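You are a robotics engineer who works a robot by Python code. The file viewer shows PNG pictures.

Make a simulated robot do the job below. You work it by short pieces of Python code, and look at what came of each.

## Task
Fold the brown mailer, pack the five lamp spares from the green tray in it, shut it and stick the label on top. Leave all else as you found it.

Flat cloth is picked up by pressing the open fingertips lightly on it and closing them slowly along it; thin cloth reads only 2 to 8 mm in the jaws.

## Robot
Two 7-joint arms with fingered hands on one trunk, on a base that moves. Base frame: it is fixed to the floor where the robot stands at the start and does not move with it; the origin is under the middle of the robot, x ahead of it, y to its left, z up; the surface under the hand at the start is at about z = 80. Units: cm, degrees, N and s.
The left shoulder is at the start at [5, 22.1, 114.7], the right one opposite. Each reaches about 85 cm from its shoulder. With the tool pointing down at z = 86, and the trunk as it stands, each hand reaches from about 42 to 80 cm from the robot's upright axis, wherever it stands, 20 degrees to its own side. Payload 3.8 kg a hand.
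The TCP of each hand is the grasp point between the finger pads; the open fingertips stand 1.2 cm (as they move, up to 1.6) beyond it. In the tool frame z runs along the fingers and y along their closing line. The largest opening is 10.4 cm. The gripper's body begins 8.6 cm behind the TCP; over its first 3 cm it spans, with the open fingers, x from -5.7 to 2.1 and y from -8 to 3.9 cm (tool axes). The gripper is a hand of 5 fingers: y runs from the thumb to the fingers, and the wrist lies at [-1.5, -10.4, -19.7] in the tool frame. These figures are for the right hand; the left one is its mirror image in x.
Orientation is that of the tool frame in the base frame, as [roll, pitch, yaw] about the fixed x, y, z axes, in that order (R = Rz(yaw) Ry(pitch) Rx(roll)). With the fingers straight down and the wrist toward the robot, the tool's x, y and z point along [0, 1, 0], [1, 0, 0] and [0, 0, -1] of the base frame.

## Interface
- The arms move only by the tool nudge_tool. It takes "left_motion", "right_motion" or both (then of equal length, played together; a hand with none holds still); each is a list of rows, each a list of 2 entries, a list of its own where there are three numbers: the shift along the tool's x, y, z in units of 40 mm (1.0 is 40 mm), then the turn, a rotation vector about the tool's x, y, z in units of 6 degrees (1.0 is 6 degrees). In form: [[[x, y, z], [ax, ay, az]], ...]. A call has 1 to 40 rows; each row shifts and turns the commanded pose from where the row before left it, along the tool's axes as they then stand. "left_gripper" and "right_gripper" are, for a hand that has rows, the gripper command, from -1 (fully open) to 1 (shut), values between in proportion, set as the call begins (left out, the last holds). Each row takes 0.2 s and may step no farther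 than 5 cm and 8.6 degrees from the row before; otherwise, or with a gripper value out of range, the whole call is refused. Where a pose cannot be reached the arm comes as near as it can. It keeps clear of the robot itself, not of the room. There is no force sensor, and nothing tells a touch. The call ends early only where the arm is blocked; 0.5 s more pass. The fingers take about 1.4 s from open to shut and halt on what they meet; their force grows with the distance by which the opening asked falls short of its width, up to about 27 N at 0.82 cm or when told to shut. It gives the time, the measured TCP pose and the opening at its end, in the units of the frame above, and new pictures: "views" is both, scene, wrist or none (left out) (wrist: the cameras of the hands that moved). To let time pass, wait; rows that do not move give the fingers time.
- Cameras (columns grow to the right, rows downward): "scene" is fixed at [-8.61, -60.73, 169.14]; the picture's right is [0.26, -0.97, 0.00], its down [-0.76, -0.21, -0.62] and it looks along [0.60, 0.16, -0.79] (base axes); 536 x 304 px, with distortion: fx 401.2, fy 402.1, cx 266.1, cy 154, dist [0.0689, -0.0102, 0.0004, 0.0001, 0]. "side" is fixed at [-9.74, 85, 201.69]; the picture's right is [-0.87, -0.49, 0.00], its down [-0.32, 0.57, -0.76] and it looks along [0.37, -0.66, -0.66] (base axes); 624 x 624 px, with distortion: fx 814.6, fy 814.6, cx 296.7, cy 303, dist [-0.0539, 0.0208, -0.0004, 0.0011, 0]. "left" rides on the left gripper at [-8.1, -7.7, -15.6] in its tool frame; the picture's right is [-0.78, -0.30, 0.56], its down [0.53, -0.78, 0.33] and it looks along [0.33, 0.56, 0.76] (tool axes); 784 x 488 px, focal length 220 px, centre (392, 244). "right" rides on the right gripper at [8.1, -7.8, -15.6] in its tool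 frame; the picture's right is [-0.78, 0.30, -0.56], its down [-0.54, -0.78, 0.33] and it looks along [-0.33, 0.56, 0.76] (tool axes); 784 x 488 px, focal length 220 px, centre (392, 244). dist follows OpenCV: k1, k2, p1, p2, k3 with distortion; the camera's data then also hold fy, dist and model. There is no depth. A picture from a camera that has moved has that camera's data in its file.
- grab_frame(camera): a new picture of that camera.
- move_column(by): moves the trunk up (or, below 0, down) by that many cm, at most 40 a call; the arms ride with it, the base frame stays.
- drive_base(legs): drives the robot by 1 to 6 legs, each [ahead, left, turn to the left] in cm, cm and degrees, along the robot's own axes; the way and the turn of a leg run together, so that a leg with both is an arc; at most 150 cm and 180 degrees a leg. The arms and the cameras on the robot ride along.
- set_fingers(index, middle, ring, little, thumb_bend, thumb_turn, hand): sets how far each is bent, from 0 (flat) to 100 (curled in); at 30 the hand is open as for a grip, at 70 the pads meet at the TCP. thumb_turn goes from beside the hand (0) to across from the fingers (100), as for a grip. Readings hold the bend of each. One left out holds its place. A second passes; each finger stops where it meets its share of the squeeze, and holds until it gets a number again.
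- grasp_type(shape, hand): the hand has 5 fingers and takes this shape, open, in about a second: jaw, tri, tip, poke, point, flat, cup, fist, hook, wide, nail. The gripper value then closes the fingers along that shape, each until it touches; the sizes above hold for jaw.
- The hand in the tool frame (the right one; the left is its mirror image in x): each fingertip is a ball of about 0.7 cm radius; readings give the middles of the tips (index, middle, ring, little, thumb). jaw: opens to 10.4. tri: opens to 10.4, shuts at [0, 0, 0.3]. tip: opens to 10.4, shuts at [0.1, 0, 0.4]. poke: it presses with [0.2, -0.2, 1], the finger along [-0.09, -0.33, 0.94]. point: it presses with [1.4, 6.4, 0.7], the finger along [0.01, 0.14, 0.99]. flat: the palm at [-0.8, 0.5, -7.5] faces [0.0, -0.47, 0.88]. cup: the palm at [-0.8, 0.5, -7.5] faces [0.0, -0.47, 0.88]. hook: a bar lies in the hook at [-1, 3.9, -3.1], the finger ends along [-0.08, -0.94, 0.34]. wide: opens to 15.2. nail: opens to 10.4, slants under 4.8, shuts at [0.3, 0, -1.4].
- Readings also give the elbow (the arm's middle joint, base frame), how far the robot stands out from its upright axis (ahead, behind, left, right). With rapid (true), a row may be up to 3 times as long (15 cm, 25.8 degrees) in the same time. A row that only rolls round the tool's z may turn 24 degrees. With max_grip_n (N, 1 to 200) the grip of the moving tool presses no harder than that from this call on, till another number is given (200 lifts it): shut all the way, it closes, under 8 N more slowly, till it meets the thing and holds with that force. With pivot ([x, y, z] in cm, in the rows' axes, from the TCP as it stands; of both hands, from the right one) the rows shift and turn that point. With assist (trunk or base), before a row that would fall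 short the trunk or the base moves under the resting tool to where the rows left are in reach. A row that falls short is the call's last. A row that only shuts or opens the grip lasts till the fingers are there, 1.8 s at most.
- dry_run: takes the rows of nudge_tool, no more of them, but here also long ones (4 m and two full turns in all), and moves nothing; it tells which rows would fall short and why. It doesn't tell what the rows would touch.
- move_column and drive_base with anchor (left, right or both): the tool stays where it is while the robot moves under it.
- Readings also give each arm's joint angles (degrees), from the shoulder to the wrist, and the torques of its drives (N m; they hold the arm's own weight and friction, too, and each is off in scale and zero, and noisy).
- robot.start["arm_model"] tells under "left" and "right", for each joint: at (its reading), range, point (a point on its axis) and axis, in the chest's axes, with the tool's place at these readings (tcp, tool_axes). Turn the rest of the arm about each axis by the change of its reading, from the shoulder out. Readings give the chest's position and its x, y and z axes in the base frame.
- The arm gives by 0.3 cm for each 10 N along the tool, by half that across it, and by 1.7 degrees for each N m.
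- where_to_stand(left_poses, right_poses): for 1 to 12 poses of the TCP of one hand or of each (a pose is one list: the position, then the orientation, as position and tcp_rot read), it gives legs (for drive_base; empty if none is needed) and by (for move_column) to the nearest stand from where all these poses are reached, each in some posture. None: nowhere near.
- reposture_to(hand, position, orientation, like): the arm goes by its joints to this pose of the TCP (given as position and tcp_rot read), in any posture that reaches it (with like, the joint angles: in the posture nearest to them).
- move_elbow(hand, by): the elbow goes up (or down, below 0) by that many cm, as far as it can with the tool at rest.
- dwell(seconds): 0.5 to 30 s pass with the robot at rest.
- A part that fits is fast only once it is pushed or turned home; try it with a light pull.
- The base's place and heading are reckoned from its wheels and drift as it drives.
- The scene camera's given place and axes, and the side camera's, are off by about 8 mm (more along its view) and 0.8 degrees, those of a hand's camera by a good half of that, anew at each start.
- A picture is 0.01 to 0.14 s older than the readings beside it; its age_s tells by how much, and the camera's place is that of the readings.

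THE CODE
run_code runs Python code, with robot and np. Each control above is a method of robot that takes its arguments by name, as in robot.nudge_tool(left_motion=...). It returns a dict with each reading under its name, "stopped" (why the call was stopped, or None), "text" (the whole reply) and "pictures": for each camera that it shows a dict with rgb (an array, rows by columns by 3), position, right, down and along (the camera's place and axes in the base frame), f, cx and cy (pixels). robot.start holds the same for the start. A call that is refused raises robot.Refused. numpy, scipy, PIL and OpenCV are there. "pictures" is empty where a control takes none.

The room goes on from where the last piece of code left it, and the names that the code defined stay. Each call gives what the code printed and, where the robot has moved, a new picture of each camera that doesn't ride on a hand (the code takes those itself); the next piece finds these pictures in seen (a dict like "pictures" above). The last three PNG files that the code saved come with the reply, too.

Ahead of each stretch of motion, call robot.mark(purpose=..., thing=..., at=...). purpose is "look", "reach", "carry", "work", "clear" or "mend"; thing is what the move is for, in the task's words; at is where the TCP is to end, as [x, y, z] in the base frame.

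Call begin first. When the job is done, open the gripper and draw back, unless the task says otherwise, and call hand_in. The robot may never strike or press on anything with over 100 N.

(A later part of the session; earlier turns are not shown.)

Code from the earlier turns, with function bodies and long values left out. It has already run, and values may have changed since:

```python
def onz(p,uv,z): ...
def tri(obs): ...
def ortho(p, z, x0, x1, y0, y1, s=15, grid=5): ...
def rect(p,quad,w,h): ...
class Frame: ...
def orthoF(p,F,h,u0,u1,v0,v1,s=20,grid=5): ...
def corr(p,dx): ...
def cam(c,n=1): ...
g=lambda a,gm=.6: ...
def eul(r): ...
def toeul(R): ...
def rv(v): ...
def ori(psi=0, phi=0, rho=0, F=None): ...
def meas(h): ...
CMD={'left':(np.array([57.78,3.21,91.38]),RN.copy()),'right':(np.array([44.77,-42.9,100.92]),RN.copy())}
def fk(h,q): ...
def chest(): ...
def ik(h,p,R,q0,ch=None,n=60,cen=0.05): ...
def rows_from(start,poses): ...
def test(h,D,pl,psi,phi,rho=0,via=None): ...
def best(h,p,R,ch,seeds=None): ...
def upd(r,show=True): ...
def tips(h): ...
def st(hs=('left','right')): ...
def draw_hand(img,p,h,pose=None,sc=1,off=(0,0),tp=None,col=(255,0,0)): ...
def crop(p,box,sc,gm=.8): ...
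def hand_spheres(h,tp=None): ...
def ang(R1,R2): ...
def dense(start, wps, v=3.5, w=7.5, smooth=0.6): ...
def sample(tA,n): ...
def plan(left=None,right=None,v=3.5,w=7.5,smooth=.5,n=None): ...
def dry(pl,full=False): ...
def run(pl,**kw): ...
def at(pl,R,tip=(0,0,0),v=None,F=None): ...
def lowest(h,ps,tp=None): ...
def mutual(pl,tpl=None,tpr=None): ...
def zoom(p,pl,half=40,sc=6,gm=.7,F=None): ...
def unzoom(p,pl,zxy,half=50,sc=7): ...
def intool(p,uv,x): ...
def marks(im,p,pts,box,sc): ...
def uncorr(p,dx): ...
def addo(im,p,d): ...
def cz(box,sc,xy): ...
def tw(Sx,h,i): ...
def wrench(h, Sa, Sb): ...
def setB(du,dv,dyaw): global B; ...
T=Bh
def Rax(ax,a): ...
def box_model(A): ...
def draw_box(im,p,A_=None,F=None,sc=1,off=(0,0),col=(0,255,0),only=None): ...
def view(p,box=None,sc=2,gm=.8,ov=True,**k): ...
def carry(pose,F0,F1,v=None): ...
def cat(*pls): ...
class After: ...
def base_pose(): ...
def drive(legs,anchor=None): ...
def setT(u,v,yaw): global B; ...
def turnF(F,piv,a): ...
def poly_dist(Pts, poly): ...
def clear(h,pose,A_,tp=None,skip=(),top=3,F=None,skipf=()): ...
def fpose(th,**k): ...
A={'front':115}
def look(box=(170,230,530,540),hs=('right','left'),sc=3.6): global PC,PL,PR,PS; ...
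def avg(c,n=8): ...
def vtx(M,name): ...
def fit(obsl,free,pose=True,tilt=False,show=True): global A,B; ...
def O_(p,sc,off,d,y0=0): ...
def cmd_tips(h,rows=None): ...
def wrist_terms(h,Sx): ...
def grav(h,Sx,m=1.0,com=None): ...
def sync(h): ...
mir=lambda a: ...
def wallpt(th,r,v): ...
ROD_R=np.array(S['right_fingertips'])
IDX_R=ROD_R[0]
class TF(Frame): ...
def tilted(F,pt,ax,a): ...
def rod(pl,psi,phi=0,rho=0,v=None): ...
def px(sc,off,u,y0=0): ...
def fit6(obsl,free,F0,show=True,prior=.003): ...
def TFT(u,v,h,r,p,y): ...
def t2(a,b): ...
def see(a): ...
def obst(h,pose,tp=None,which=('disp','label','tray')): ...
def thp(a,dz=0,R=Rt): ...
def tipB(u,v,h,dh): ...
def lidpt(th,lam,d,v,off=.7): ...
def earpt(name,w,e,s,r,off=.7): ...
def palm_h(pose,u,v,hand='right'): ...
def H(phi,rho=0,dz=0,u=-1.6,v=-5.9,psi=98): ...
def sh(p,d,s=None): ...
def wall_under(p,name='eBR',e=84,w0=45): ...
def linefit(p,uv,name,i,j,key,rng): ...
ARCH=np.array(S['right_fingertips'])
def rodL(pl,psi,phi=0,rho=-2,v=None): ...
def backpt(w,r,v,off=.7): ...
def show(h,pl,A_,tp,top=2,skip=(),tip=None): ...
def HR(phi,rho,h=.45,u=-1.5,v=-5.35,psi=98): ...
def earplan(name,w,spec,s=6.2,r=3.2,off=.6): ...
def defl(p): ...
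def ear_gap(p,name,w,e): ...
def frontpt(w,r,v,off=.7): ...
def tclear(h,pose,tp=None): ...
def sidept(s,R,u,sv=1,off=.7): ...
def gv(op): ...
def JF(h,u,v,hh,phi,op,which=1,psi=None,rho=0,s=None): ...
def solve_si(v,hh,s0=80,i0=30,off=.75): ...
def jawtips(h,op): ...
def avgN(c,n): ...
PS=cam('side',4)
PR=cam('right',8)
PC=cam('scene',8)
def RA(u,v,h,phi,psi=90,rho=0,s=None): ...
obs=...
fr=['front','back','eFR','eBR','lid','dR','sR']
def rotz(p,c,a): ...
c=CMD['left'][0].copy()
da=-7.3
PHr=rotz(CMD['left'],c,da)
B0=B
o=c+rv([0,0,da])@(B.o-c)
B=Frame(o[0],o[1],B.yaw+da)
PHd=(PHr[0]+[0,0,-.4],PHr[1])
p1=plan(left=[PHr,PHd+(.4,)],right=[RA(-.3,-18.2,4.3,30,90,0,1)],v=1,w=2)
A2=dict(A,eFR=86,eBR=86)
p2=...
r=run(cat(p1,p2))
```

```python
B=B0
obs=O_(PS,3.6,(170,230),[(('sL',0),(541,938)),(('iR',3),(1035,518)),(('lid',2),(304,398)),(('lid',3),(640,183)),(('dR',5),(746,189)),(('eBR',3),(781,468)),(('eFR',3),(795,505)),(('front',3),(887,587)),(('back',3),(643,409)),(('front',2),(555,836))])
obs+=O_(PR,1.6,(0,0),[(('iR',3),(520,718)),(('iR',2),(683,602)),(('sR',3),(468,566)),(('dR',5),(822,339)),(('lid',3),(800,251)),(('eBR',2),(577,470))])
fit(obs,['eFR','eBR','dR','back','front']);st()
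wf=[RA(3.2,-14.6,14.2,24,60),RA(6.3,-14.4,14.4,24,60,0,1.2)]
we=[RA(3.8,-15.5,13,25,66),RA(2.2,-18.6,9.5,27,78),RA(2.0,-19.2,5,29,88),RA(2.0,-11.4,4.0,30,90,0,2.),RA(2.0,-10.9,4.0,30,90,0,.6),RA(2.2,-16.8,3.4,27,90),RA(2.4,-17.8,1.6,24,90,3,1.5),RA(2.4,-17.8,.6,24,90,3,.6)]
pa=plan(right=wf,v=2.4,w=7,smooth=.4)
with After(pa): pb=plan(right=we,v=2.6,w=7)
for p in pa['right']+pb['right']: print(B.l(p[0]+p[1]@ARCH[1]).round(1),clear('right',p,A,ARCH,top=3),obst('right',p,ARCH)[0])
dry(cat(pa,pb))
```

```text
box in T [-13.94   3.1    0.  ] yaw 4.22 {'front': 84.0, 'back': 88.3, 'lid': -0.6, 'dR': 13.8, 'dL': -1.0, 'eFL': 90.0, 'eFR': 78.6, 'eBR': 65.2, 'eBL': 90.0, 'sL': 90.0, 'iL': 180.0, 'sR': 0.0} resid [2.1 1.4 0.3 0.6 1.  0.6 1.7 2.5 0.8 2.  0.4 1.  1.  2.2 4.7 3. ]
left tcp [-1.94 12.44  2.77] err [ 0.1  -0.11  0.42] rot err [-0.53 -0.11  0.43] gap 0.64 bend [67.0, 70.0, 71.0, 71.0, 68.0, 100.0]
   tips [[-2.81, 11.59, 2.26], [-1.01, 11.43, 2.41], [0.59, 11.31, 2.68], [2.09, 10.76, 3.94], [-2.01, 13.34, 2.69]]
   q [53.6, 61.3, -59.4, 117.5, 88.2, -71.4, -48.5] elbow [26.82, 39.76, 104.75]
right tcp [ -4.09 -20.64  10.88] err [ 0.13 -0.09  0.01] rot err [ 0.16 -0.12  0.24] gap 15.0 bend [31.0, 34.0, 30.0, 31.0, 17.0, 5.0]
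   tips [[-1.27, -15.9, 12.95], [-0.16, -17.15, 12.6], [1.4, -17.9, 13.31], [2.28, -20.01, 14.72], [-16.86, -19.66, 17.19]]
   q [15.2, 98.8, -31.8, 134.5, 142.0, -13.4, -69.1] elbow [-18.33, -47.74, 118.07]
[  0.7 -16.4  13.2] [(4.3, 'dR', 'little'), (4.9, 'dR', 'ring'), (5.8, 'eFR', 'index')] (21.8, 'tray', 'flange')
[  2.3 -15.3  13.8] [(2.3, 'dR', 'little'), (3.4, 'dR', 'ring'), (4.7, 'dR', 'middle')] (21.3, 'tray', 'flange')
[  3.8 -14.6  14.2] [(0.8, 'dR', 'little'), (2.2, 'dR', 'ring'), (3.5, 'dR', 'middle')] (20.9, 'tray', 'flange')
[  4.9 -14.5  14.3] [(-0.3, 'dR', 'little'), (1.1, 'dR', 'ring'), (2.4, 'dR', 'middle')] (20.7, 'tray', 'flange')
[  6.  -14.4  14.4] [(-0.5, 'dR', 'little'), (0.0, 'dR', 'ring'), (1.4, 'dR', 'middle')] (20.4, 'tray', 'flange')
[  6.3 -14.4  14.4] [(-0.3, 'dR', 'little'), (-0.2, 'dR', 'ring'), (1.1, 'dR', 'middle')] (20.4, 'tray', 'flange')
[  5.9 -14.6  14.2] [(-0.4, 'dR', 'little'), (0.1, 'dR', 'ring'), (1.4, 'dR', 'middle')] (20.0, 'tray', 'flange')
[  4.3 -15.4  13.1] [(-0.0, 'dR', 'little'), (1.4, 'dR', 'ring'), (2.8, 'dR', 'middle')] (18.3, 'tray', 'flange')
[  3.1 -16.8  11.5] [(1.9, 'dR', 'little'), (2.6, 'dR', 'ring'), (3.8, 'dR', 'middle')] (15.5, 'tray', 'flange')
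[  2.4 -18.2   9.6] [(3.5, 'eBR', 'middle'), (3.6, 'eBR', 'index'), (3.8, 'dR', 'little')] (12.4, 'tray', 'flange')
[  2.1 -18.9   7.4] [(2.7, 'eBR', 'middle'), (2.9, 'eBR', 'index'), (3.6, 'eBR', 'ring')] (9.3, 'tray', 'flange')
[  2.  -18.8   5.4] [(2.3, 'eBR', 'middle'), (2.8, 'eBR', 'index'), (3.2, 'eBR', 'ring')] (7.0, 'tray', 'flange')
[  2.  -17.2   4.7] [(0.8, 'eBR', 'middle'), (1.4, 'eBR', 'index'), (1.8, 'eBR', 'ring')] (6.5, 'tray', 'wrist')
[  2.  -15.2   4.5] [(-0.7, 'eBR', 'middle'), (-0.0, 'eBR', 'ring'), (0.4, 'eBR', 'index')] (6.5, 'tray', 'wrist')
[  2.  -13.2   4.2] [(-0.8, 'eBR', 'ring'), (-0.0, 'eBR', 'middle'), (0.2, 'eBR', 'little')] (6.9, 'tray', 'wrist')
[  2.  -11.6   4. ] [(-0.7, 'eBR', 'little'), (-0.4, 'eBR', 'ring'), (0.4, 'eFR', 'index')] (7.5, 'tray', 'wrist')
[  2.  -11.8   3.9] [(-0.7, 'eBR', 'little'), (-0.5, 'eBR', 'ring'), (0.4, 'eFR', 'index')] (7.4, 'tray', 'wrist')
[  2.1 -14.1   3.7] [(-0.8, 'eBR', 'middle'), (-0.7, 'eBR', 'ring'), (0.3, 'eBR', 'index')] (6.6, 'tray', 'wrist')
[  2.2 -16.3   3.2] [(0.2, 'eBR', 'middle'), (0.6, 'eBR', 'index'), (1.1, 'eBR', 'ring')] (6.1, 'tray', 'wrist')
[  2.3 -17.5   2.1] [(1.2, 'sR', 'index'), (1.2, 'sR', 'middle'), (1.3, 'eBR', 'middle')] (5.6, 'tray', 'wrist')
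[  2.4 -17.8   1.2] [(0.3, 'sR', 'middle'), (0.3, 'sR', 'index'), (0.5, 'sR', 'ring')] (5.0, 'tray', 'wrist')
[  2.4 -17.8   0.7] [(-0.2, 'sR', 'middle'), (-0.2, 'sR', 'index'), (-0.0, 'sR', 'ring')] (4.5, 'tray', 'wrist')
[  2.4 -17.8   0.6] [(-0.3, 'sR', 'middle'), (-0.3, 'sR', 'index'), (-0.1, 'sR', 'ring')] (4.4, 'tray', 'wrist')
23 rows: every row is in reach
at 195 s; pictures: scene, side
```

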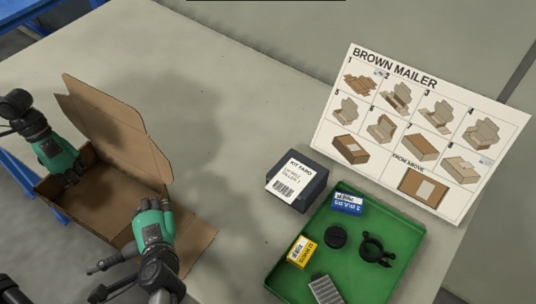

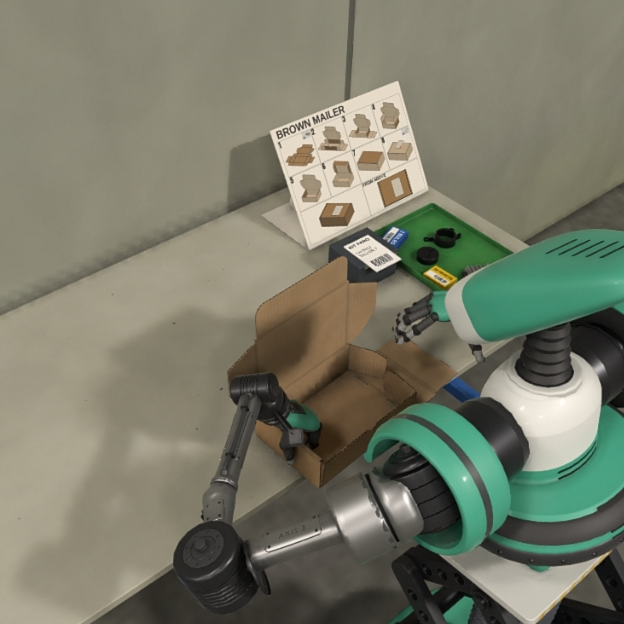

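```python
def earplanR(name,w,spec,s=6.2,r=3.2,off=.6):
    return [rod(earpt(name,w,e,s,r,off),psi,phi,2) for e,psi,phi in spec]
print(IDX_R,ROD_R)
wf=[rod((5.5,-16.0,15.2),52,16,2),rod((8.9,-16.2,15.0),52,14,2,1.3)]
spec=[(55,72,-4),(80,70,-5),(100,67,-6),(125,60,-8),(150,51,-10),(170,44,-10)]
pe=earplanR('eBR',88.3,spec)
way=[rod((5.6,-18.2,11.5),58,6,2),rod((3.9,-18.4,6),66,0,2)]
pa=plan(right=wf,v=2.4,w=7,smooth=.4)
A2=dict(A,dR=-3,lid=-2)
with After(pa): pb=plan(right=way+pe[:1],v=2.6,w=7)
for p in pa['right']+pb['right']: print(B.l(p[0]+p[1]@IDX_R).round(1),clear('right',p,A2,ROD_R,top=3),obst('right',p,ROD_R)[0])
for (e,psi,phi),p in zip(spec,pe): print(e,B.l(p[0]+p[1]@IDX_R).round(1),clear('right',p,dict(A2,eBR=e),ROD_R,top=4))
specF=[(75,92,-10),(100,97,-14),(125,102,-19),(150,106,-24),(168,108,-26)]
pf=earplanR('eFR',84,specF)
for (e,psi,phi),p in zip(specF,pf): print(e,B.l(p[0]+p[1]@IDX_R).round(1),clear('right',p,dict(A2,eBR=88,eFR=e),ROD_R,top=4))
with After(pa): pb=plan(right=way+pe+pe[::-1][1:4]+pf,v=2.3,w=7)
dry(cat(pa,pb));print(mutual(pb,None,ROD_R))
```

```text
[ 1.16  9.61 -2.52] [[ 1.16  9.61 -2.52]
 [-0.98 -1.16 -4.88]
 [-2.46 -1.48 -5.52]
 [-4.1  -1.61 -5.93]
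 [10.79 -2.66 -7.86]]
[  0.1 -13.9  16.9] [(8.4, 'dR', 'index'), (8.5, 'lid', 'index'), (9.0, 'eFR', 'middle')] (21.2, 'tray', 'little')
[  2.2 -14.7  16.3] [(6.3, 'dR', 'index'), (6.8, 'lid', 'index'), (8.5, 'eBR', 'index')] (19.9, 'tray', 'little')
[  4.4 -15.6  15.6] [(4.1, 'dR', 'index'), (5.2, 'lid', 'index'), (7.7, 'eBR', 'index')] (18.5, 'label', 'little')
[  6.2 -16.   15.2] [(2.4, 'dR', 'index'), (4.4, 'lid', 'index'), (6.7, 'dR', 'middle')] (16.8, 'label', 'little')
[  7.4 -16.1  15.1] [(1.1, 'dR', 'index'), (3.9, 'lid', 'index'), (5.9, 'dR', 'middle')] (15.8, 'label', 'little')
[  8.6 -16.2  15. ] [(-0.1, 'dR', 'index'), (3.7, 'lid', 'index'), (5.2, 'dR', 'middle')] (14.8, 'label', 'little')
[  8.9 -16.2  15. ] [(-0.4, 'dR', 'index'), (3.7, 'lid', 'index'), (5.1, 'dR', 'middle')] (14.6, 'label', 'little')
[  8.6 -16.4  14.7] [(-0.1, 'dR', 'index'), (3.9, 'lid', 'index'), (5.4, 'dR', 'middle')] (14.6, 'label', 'little')
[  7.3 -17.2  13.3] [(1.2, 'dR', 'index'), (4.9, 'lid', 'index'), (6.3, 'eBR', 'index')] (14.6, 'label', 'little')
[  5.7 -18.   11.2] [(3.0, 'dR', 'index'), (4.8, 'eBR', 'index'), (6.2, 'lid', 'index')] (14.6, 'label', 'little')
[  4.7 -18.3   8.5] [(3.2, 'eBR', 'index'), (4.6, 'dR', 'index'), (6.2, 'back', 'index')] (13.9, 'tray', 'little')
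[  4.  -17.9   5.7] [(2.3, 'eBR', 'index'), (4.8, 'sR', 'index'), (4.9, 'iR', 'middle')] (13.4, 'tray', 'little')
[  3.9 -16.9   3.8] [(1.4, 'eBR', 'index'), (2.9, 'sR', 'index'), (3.3, 'iR', 'middle')] (13.2, 'tray', 'flange')
[  3.8 -16.7   3.4] [(1.2, 'eBR', 'index'), (2.5, 'sR', 'index'), (3.0, 'iR', 'middle')] (13.2, 'tray', 'flange')
55 [  3.8 -16.7   3.4] [(0.1, 'eBR', 'index'), (2.5, 'sR', 'index'), (3.0, 'iR', 'middle'), (3.5, 'iR', 'ring')]
80 [  2.5 -14.3   3.5] [(0.1, 'eBR', 'index'), (2.6, 'sR', 'index'), (2.7, 'eFR', 'index'), (2.9, 'base', 'index')]
100 [  2.3 -12.2   3.5] [(0.1, 'eBR', 'index'), (1.7, 'eFR', 'index'), (2.6, 'base', 'index'), (2.6, 'sR', 'index')]
125 [ 3.  -9.6  3.5] [(0.1, 'eBR', 'index'), (1.2, 'eFR', 'index'), (2.5, 'eFR', 'palm'), (2.5, 'base', 'index')]
150 [ 4.8 -7.5  3.4] [(0.1, 'eBR', 'index'), (1.9, 'eFR', 'middle'), (2.3, 'eFR', 'index'), (2.5, 'base', 'index')]
170 [ 6.7 -6.6  3.4] [(0.1, 'eBR', 'index'), (0.9, 'back', 'index'), (1.9, 'eFR', 'middle'), (2.2, 'dR', 'palm')]
75 [ -3.  -14.8   3.9] [(0.1, 'eFR', 'index'), (3.0, 'sR', 'index'), (3.4, 'eBR', 'index'), (3.5, 'base', 'index')]
100 [ -2.6 -12.2   3.9] [(0.1, 'eFR', 'index'), (2.2, 'eBR', 'index'), (3.0, 'base', 'index'), (3.1, 'sR', 'index')]
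125 [-3.3 -9.6  3.9] [(0.1, 'eFR', 'index'), (2.1, 'eBR', 'ring'), (2.1, 'eBR', 'middle'), (2.4, 'eBR', 'little')]
150 [-5.1 -7.5  3.7] [(0.1, 'eFR', 'index'), (0.6, 'eBR', 'ring'), (0.8, 'eBR', 'little'), (1.1, 'eBR', 'middle')]
168 [-6.8 -6.6  3.5] [(0.1, 'eFR', 'index'), (1.2, 'front', 'index'), (1.3, 'eBR', 'ring'), (1.7, 'eBR', 'little')]
32 rows: every row is in reach
(13.8, 23, 'middle', 'index')
at 195 s; pictures: scene, side
```

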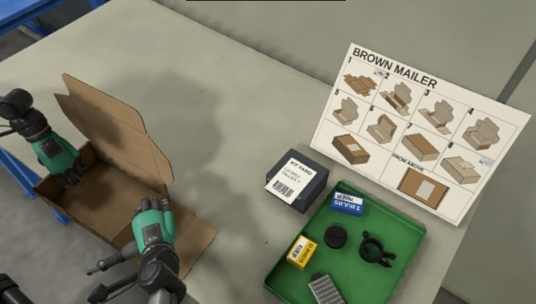

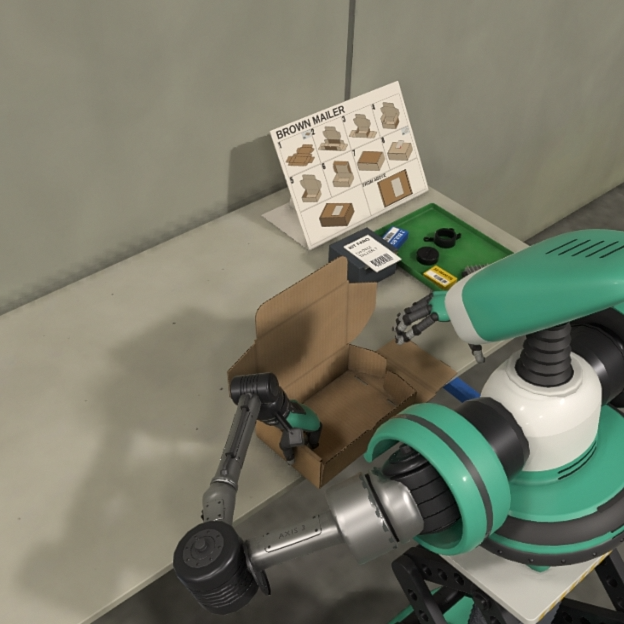

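```python
robot.mark(purpose='mend',thing='right dust flap and back right ear of the brown mailer',at=list(map(float,pe[-1][0])))
r=robot.set_fingers(index=0,middle=95,ring=95,little=95,thumb_bend=30,thumb_turn=0,hand='right');upd(r)
PHd2=(CMD['left'][0]+[0,0,-.3],CMD['left'][1])
wf=[rod((5.5,-16.0,15.2),52,16,2),rod((9.7,-16.2,15.0),52,14,2,1.3)]
pa=plan(right=wf,left=[PHd2],v=2.2,w=7,smooth=.4)
with After(pa): pb=plan(right=[p+(2.6,) for p in way]+pe,v=2.0,w=6.5)
r=run(cat(pa,pb));print(r['stopped']);st()
A.update(eBR=170,dR=-4,lid=-2)
look()
```

```text
TEXT: left joints allow a turn about the tool's z of: [160.0, -120.0] | right joints allow a turn about the tool's z of: [0.0, 0.0]
None
left tcp [-2.06 12.52  2.54] err [-0.02 -0.03  0.49] rot err [-0.31 -0.04  0.13] gap 0.63 bend [68.0, 69.0, 71.0, 71.0, 68.0, 100.0]
   tips [[-2.74, 11.54, 1.96], [-1.13, 11.5, 2.18], [0.47, 11.37, 2.44], [1.96, 10.82, 3.7], [-1.91, 13.31, 2.47]]
   q [54.4, 61.3, -59.9, 117.6, 88.5, -71.7, -48.6] elbow [26.76, 39.67, 104.88]
right tcp [  0.4  -14.15   2.47] err [ 0.03  0.07 -0.03] rot err [-0.04  0.09  0.26] gap 15.16 bend [5.0, 95.0, 95.0, 95.0, 36.0, 1.0]
   tips [[6.53, -6.91, 2.89], [0.97, -15.23, 7.45], [1.8, -16.41, 7.94], [3.06, -17.74, 8.36], [-7.89, -7.57, 11.16]]
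   q [-49.0, 145.9, 31.8, 117.8, 84.4, -20.1, 31.7] elbow [5.51, -41.87, 126.11]
at 201 s; pictures: scene, side, hc.png, side.png
```

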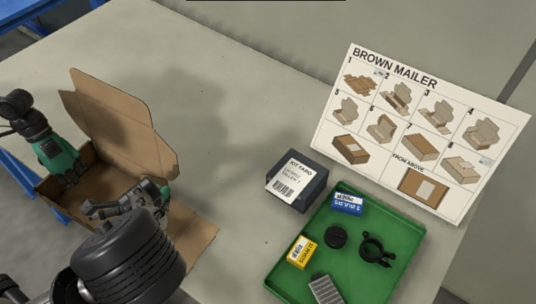

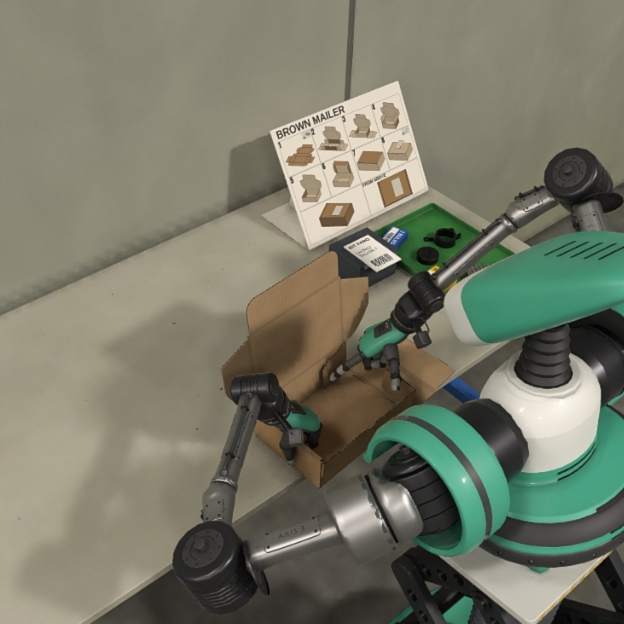

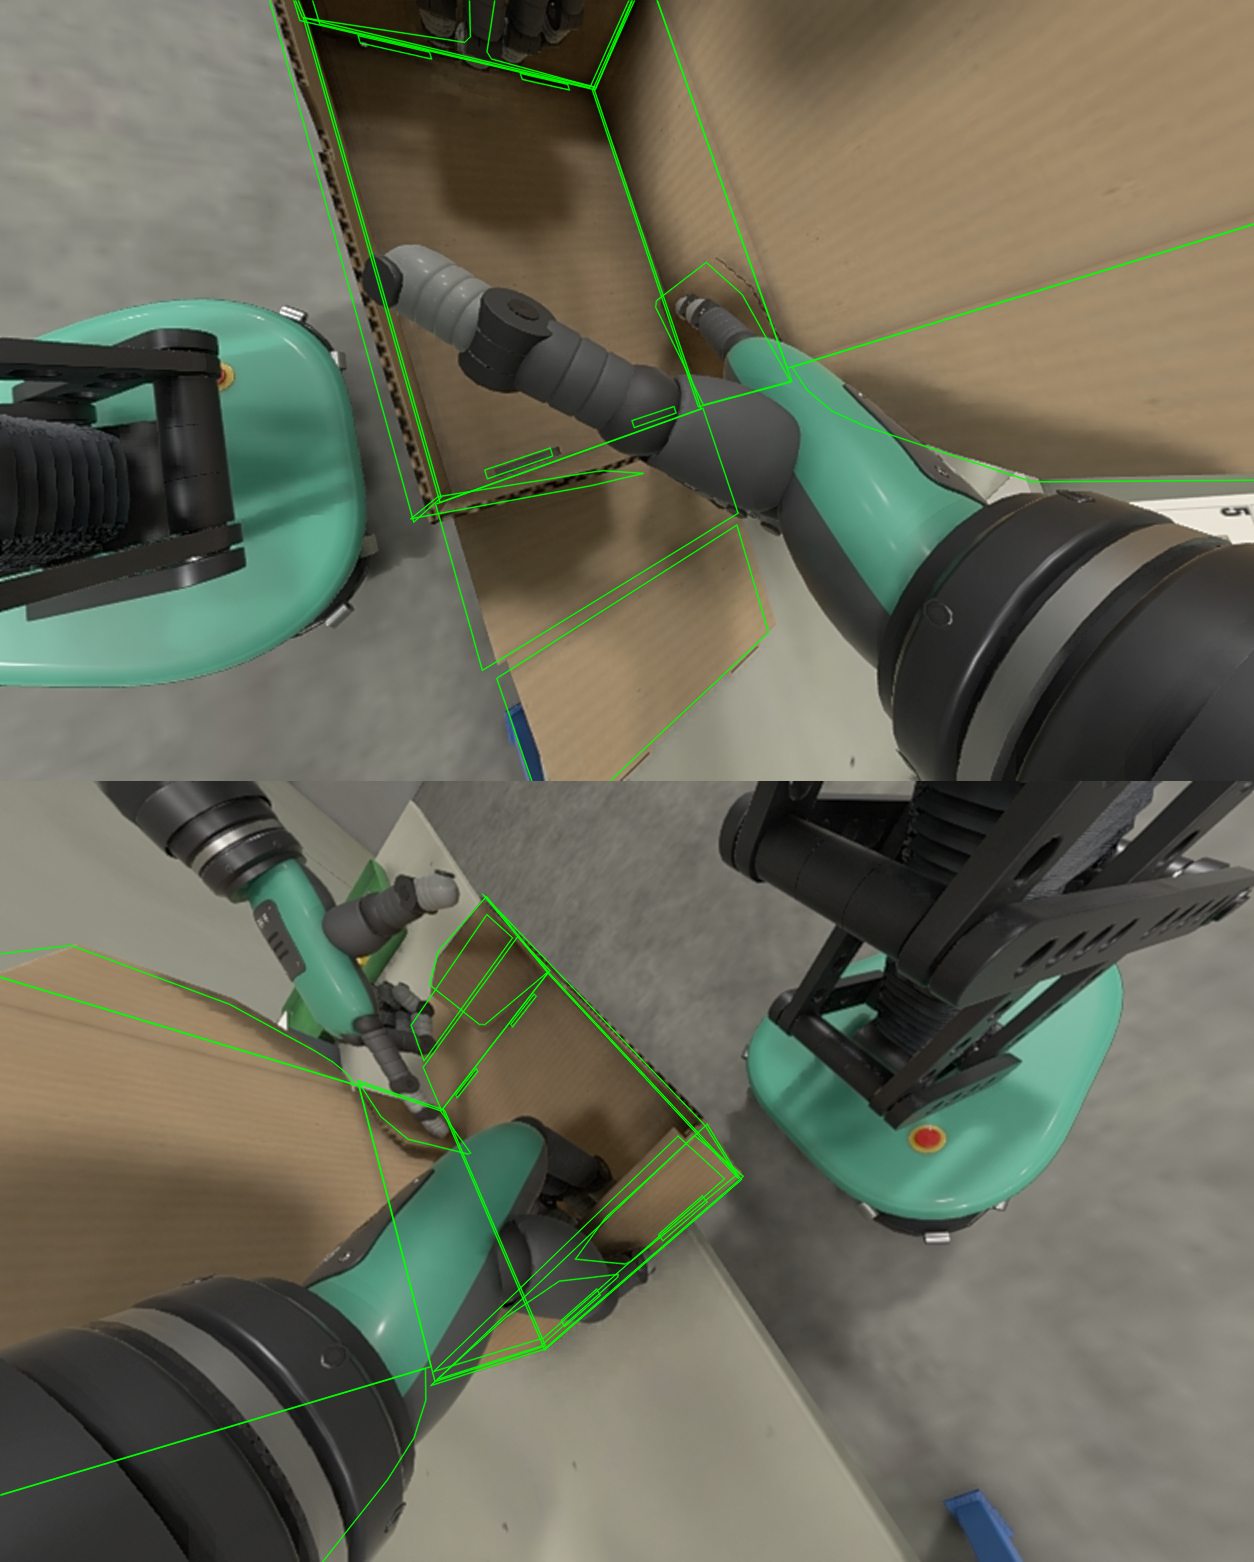

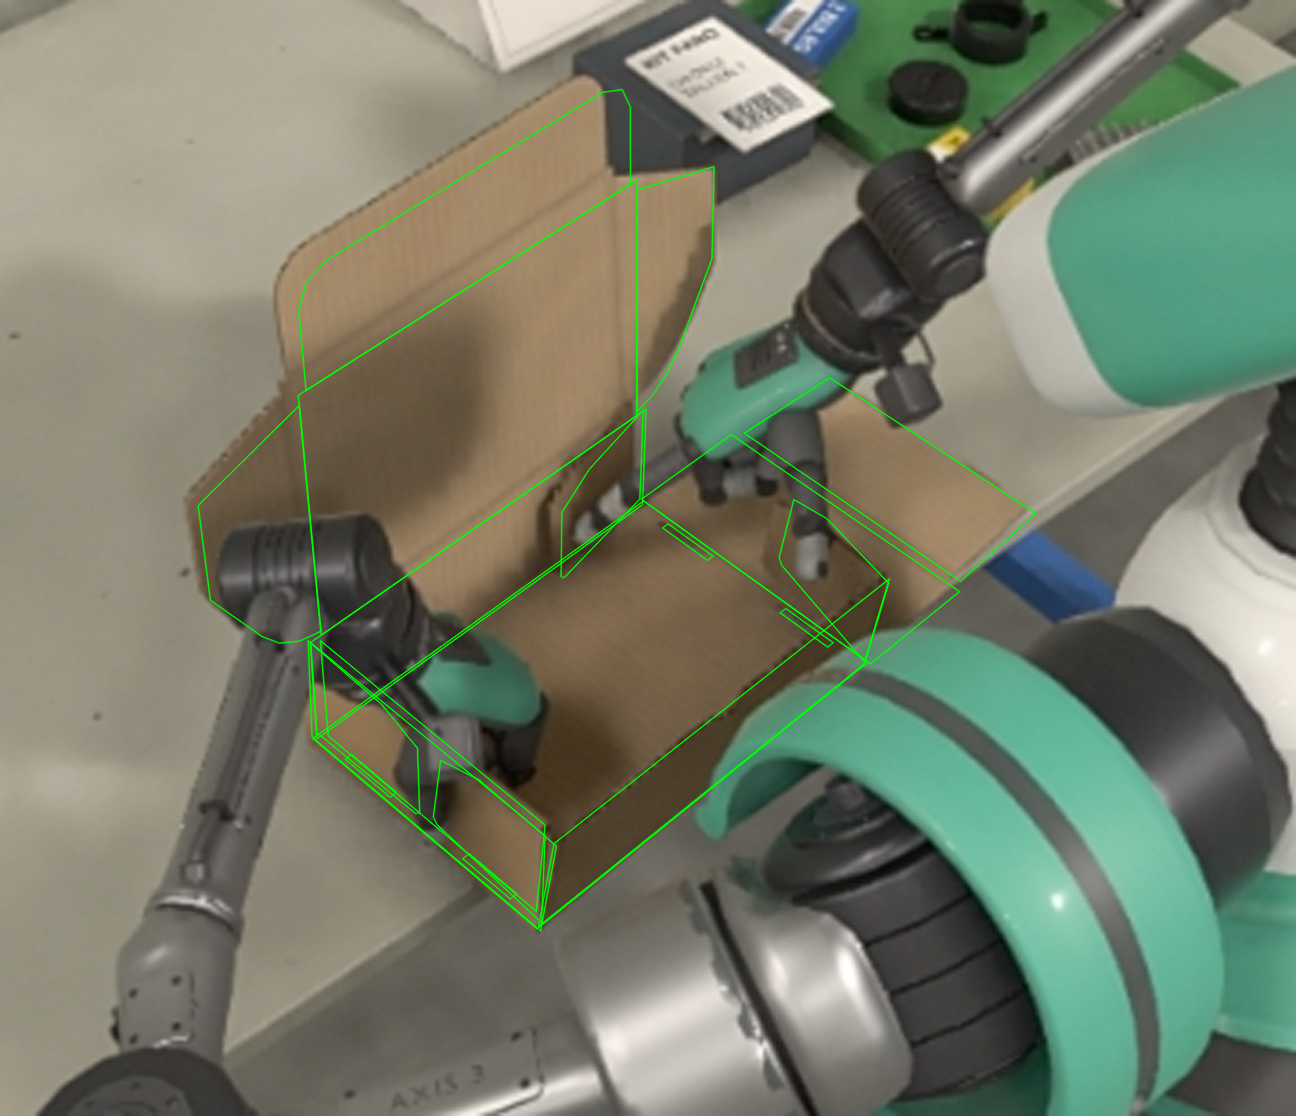

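```python
A.update(lid=-6,dR=2,back=87,eBR=88)
back=earplanR('eBR',88.3,[(150,51,-10),(122,60,-8),(92,68,-7)])
specF=[(72,88,-10),(100,96,-16),(125,101,-23),(150,104,-30),(171,106,-33)]
pf=earplanR('eFR',84,specF)
for (e,psi,phi),p in zip(specF,pf): print(e,B.l(p[0]+p[1]@IDX_R).round(1),clear('right',p,dict(A,eBR=90,eFR=e),ROD_R,top=4))
pa=plan(right=[p+(2.6,) for p in back]+[rod((0.3,-15.6,3.8),78,-8,2,2.4)]+pf,v=2.0,w=6.5)
c=CMD['left'][0].copy();da=-7.3
with After(pa):
    pb=plan(left=[(np.r_[c[:2],82.8],CMD['left'][1])],v=.5,smooth=.2)
    with After(pb): pc=plan(right=[rotz(pf[-1],c,da)],v=.9,w=3)
dry(cat(pa,pb,pc),full=True)
```

```text
72 [ -3.1 -15.1   3.9] [(0.1, 'eFR', 'index'), (3.0, 'sR', 'index'), (3.7, 'base', 'index'), (3.9, 'eBR', 'index')]
100 [ -2.6 -12.2   3.9] [(0.1, 'eFR', 'index'), (2.4, 'eBR', 'index'), (3.0, 'base', 'index'), (3.1, 'sR', 'index')]
125 [-3.3 -9.6  3.9] [(0.1, 'eFR', 'index'), (2.3, 'eBR', 'ring'), (2.4, 'eBR', 'middle'), (2.5, 'eBR', 'little')]
150 [-5.1 -7.5  3.7] [(0.1, 'eFR', 'index'), (1.2, 'eBR', 'ring'), (1.6, 'eBR', 'little'), (1.7, 'eBR', 'middle')]
171 [-7.1 -6.5  3.5] [(0.1, 'eFR', 'index'), (0.8, 'front', 'index'), (2.3, 'eBR', 'ring'), (2.5, 'base', 'index')]
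25 rows: every row is in reach
left fingertips at the last pose, as now bent (base frame): [[34.1, 3.1, 82.3], [35.6, 2.5, 82.4], [37.2, 2.0, 82.8], [38.3, 1.0, 84.0], [35.5, 4.6, 82.8]]
right fingertips at the last pose, as now bent (base frame): [[22.7, -11.3, 83.5], [23.8, -19.6, 91.3], [25.2, -19.8, 91.9], [27.0, -19.9, 92.3], [12.3, -17.3, 95.1]]
at 201 s; pictures: scene, side
```

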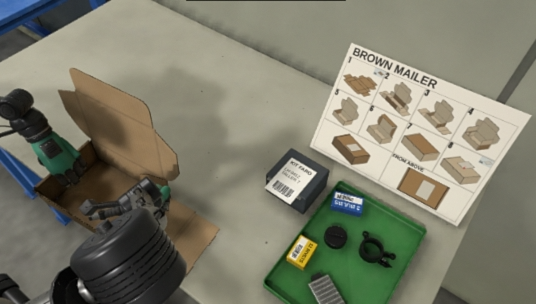

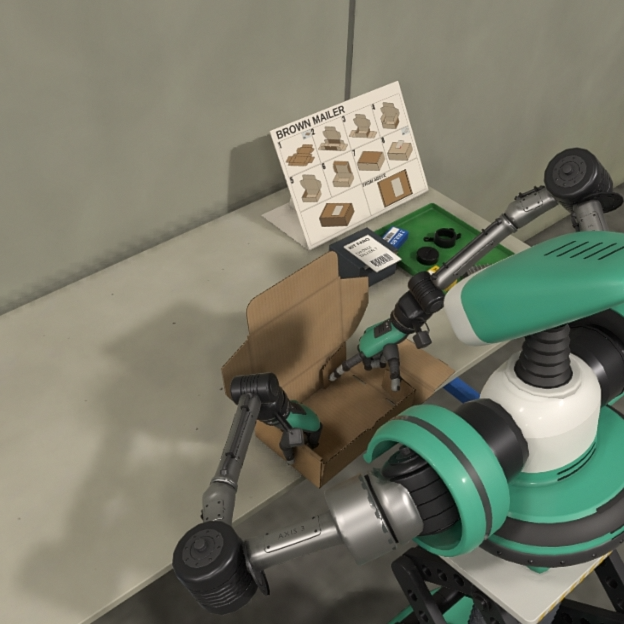

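```python
robot.mark(purpose='work',thing='front right ear of the brown mailer',at=list(map(float,pf[-1][0])))
r=run(pa);print(r['stopped']);st()
A.update(eFR=170)
look()
```

```text
TEXT: right joints allow a turn about the tool's z of: [80.0, -10.0]
None
left tcp [-1.89 12.38  2.58] err [ 0.15 -0.17  0.53] rot err [-0.41 -0.02 -0.37] gap 0.68 bend [68.0, 70.0, 71.0, 71.0, 68.0, 100.0]
   tips [[-2.5, 11.5, 2.02], [-1.01, 11.32, 2.2], [0.63, 11.21, 2.48], [2.11, 10.65, 3.75], [-1.79, 13.27, 2.55]]
   q [55.6, 61.6, -60.9, 117.7, 89.0, -71.5, -48.7] elbow [27.32, 39.75, 104.78]
right tcp [ -3.37 -15.3    6.54] err [ 0.09  0.03 -0.  ] rot err [-0.16 -0.12 -0.09] gap 15.53 bend [0.0, 95.0, 95.0, 95.0, 36.0, 1.0]
   tips [[-7.39, -5.38, 3.84], [-2.7, -13.4, 11.26], [-1.33, -13.03, 11.8], [0.39, -12.39, 12.2], [-14.08, -16.09, 15.04]]
   q [-56.9, 146.8, 53.4, 115.3, 105.2, -59.8, -38.6] elbow [7.42, -41.7, 123.79]
at 206 s; pictures: scene, side, hc.png, side.png
```

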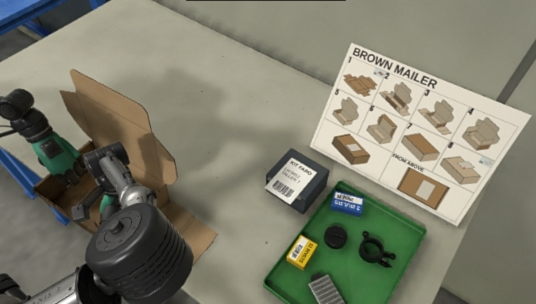

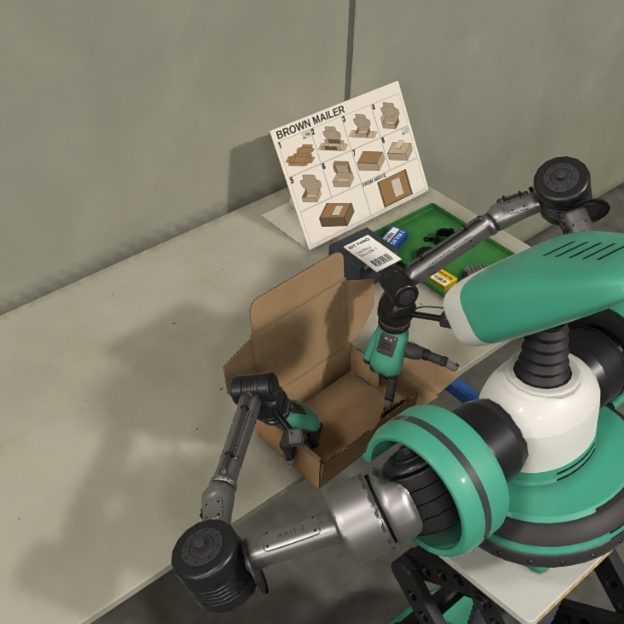

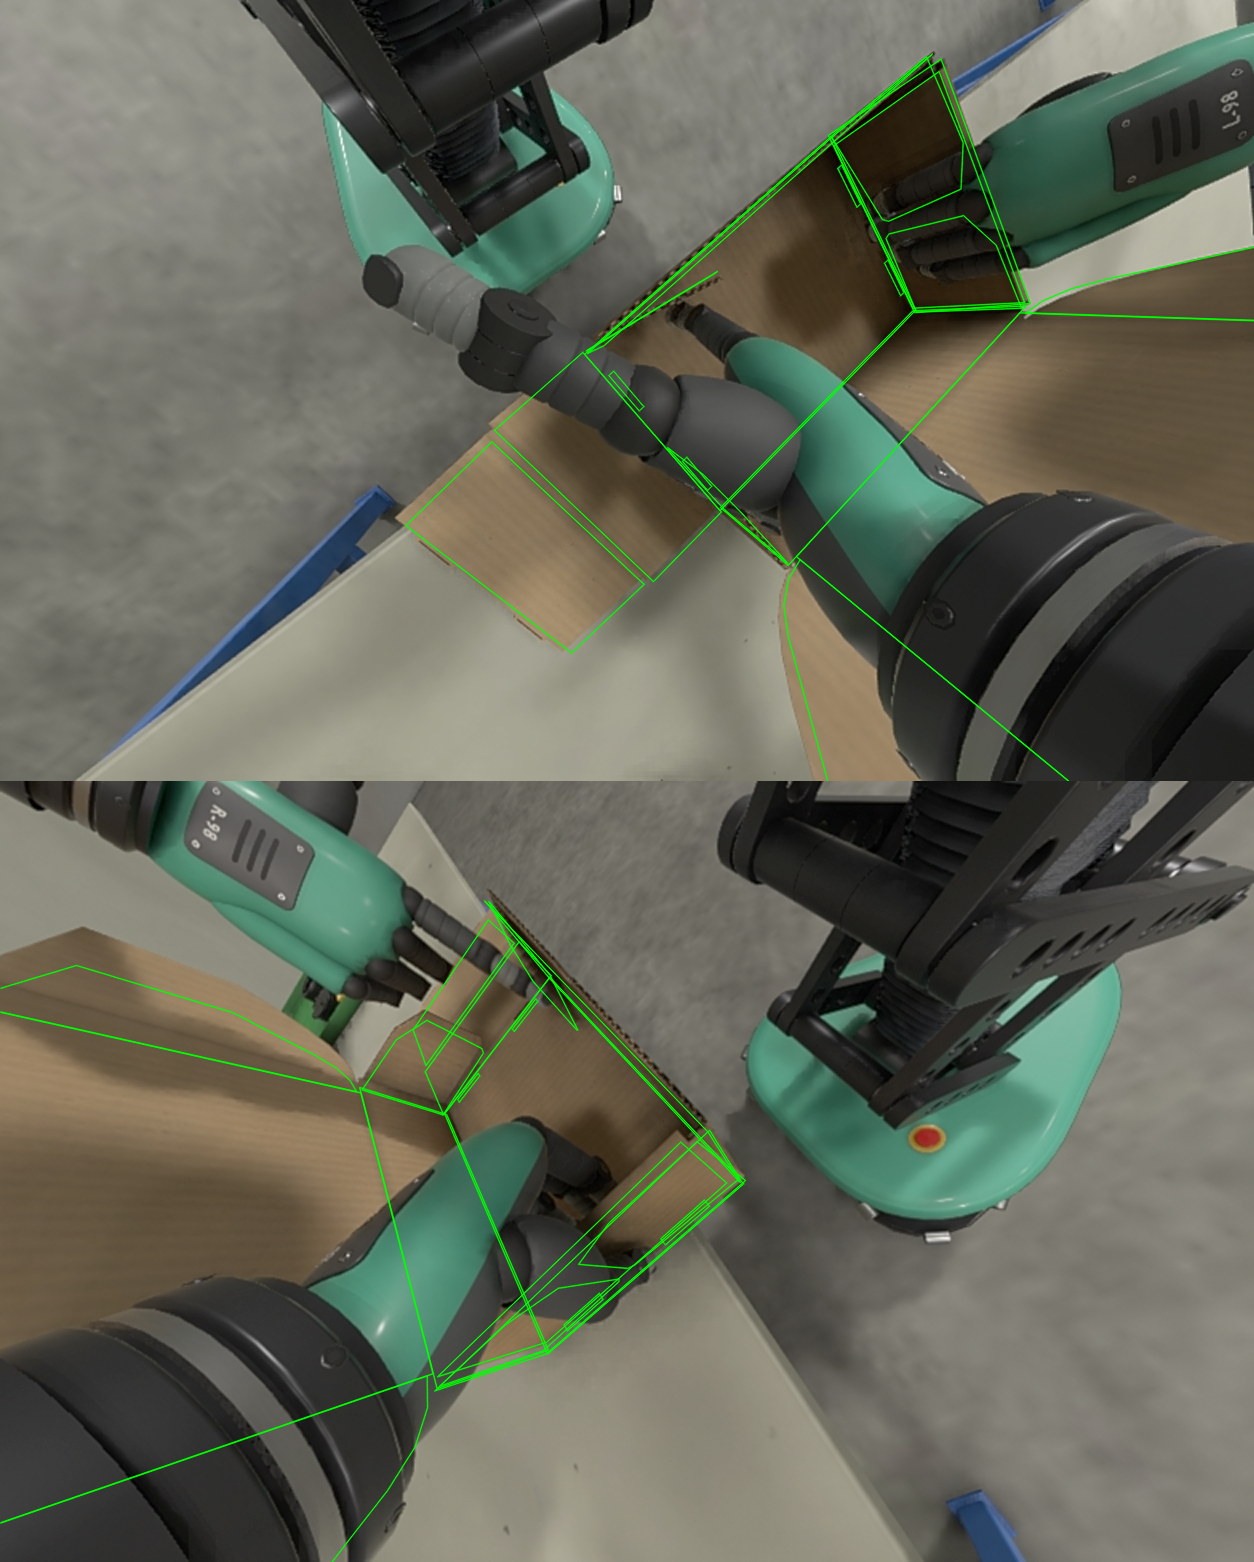

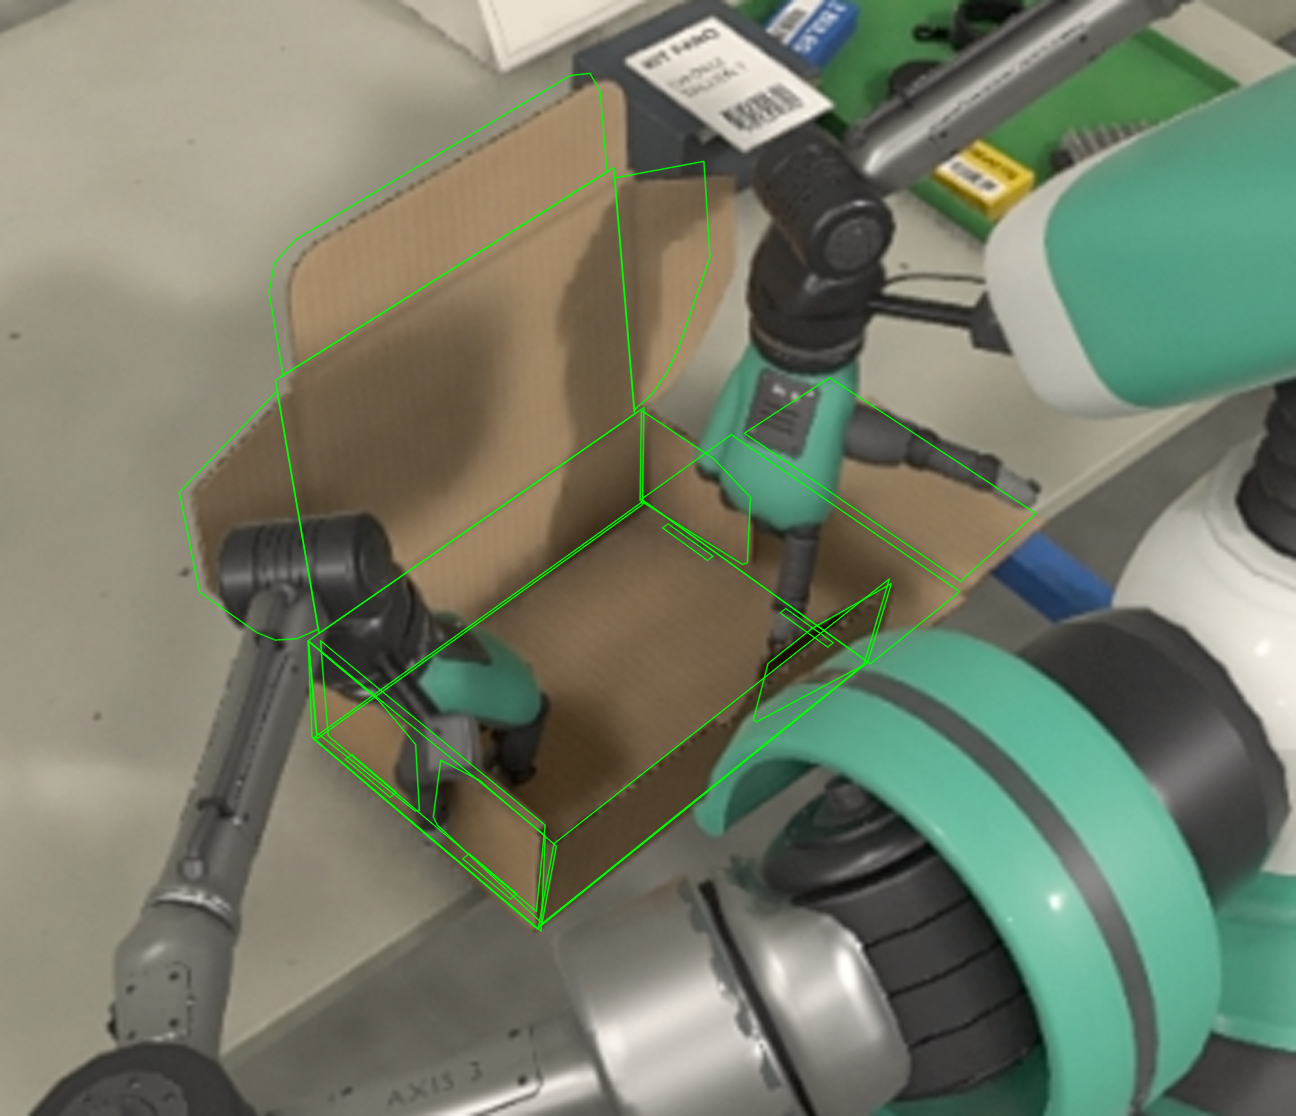

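```python
A.update(lid=-3.5,dR=10,back=87.5,eBR=86)
c=meas('left')[0].copy();da=-7.8
tgt=rotz(sh(pf[-1],(0,-.7,0)),c,da)
pc=plan(right=[tgt],v=.9,w=3,smooth=.4)
if dry(pc):
    robot.mark(purpose='work',thing='brown mailer',at=list(map(float,tgt[0])))
    r=run(pc);print(r['stopped'])
    o=c+rv([0,0,-7.3])@(B.o-c);B=Frame(o[0],o[1],B.yaw-7.3);st()
    look()
```

```text
6 rows: every row is in reach
TEXT: right joints allow a turn about the tool's z of: [70.0, -20.0]
None
left tcp [-2.18 12.34  2.55] err [-0.12 -0.19  0.5 ] rot err [-0.41 -0.18 -0.47] gap 0.56 bend [69.0, 69.0, 70.0, 71.0, 68.0, 100.0]
   tips [[-2.7, 11.48, 2.06], [-1.29, 11.36, 2.12], [0.59, 11.4, 2.45], [2.01, 11.12, 3.72], [-2.04, 13.32, 2.38]]
   q [55.6, 61.5, -61.0, 117.8, 89.0, -71.5, -48.9] elbow [27.32, 39.75, 104.78]
right tcp [ -3.65 -15.97   6.61] err [0.07 0.04 0.07] rot err [-0.01 -0.29  0.  ] gap 15.54 bend [0.0, 95.0, 95.0, 95.0, 36.0, 1.0]
   tips [[-6.72, -7.05, 3.48], [-2.98, -14.1, 11.33], [-1.6, -13.73, 11.88], [0.12, -13.11, 12.29], [-14.39, -16.71, 15.07]]
   q [-53.7, 144.5, 50.9, 123.3, 102.1, -57.1, -25.6] elbow [6.3, -42.18, 124.76]
at 208 s; pictures: scene, side, hc.png, side.png
```

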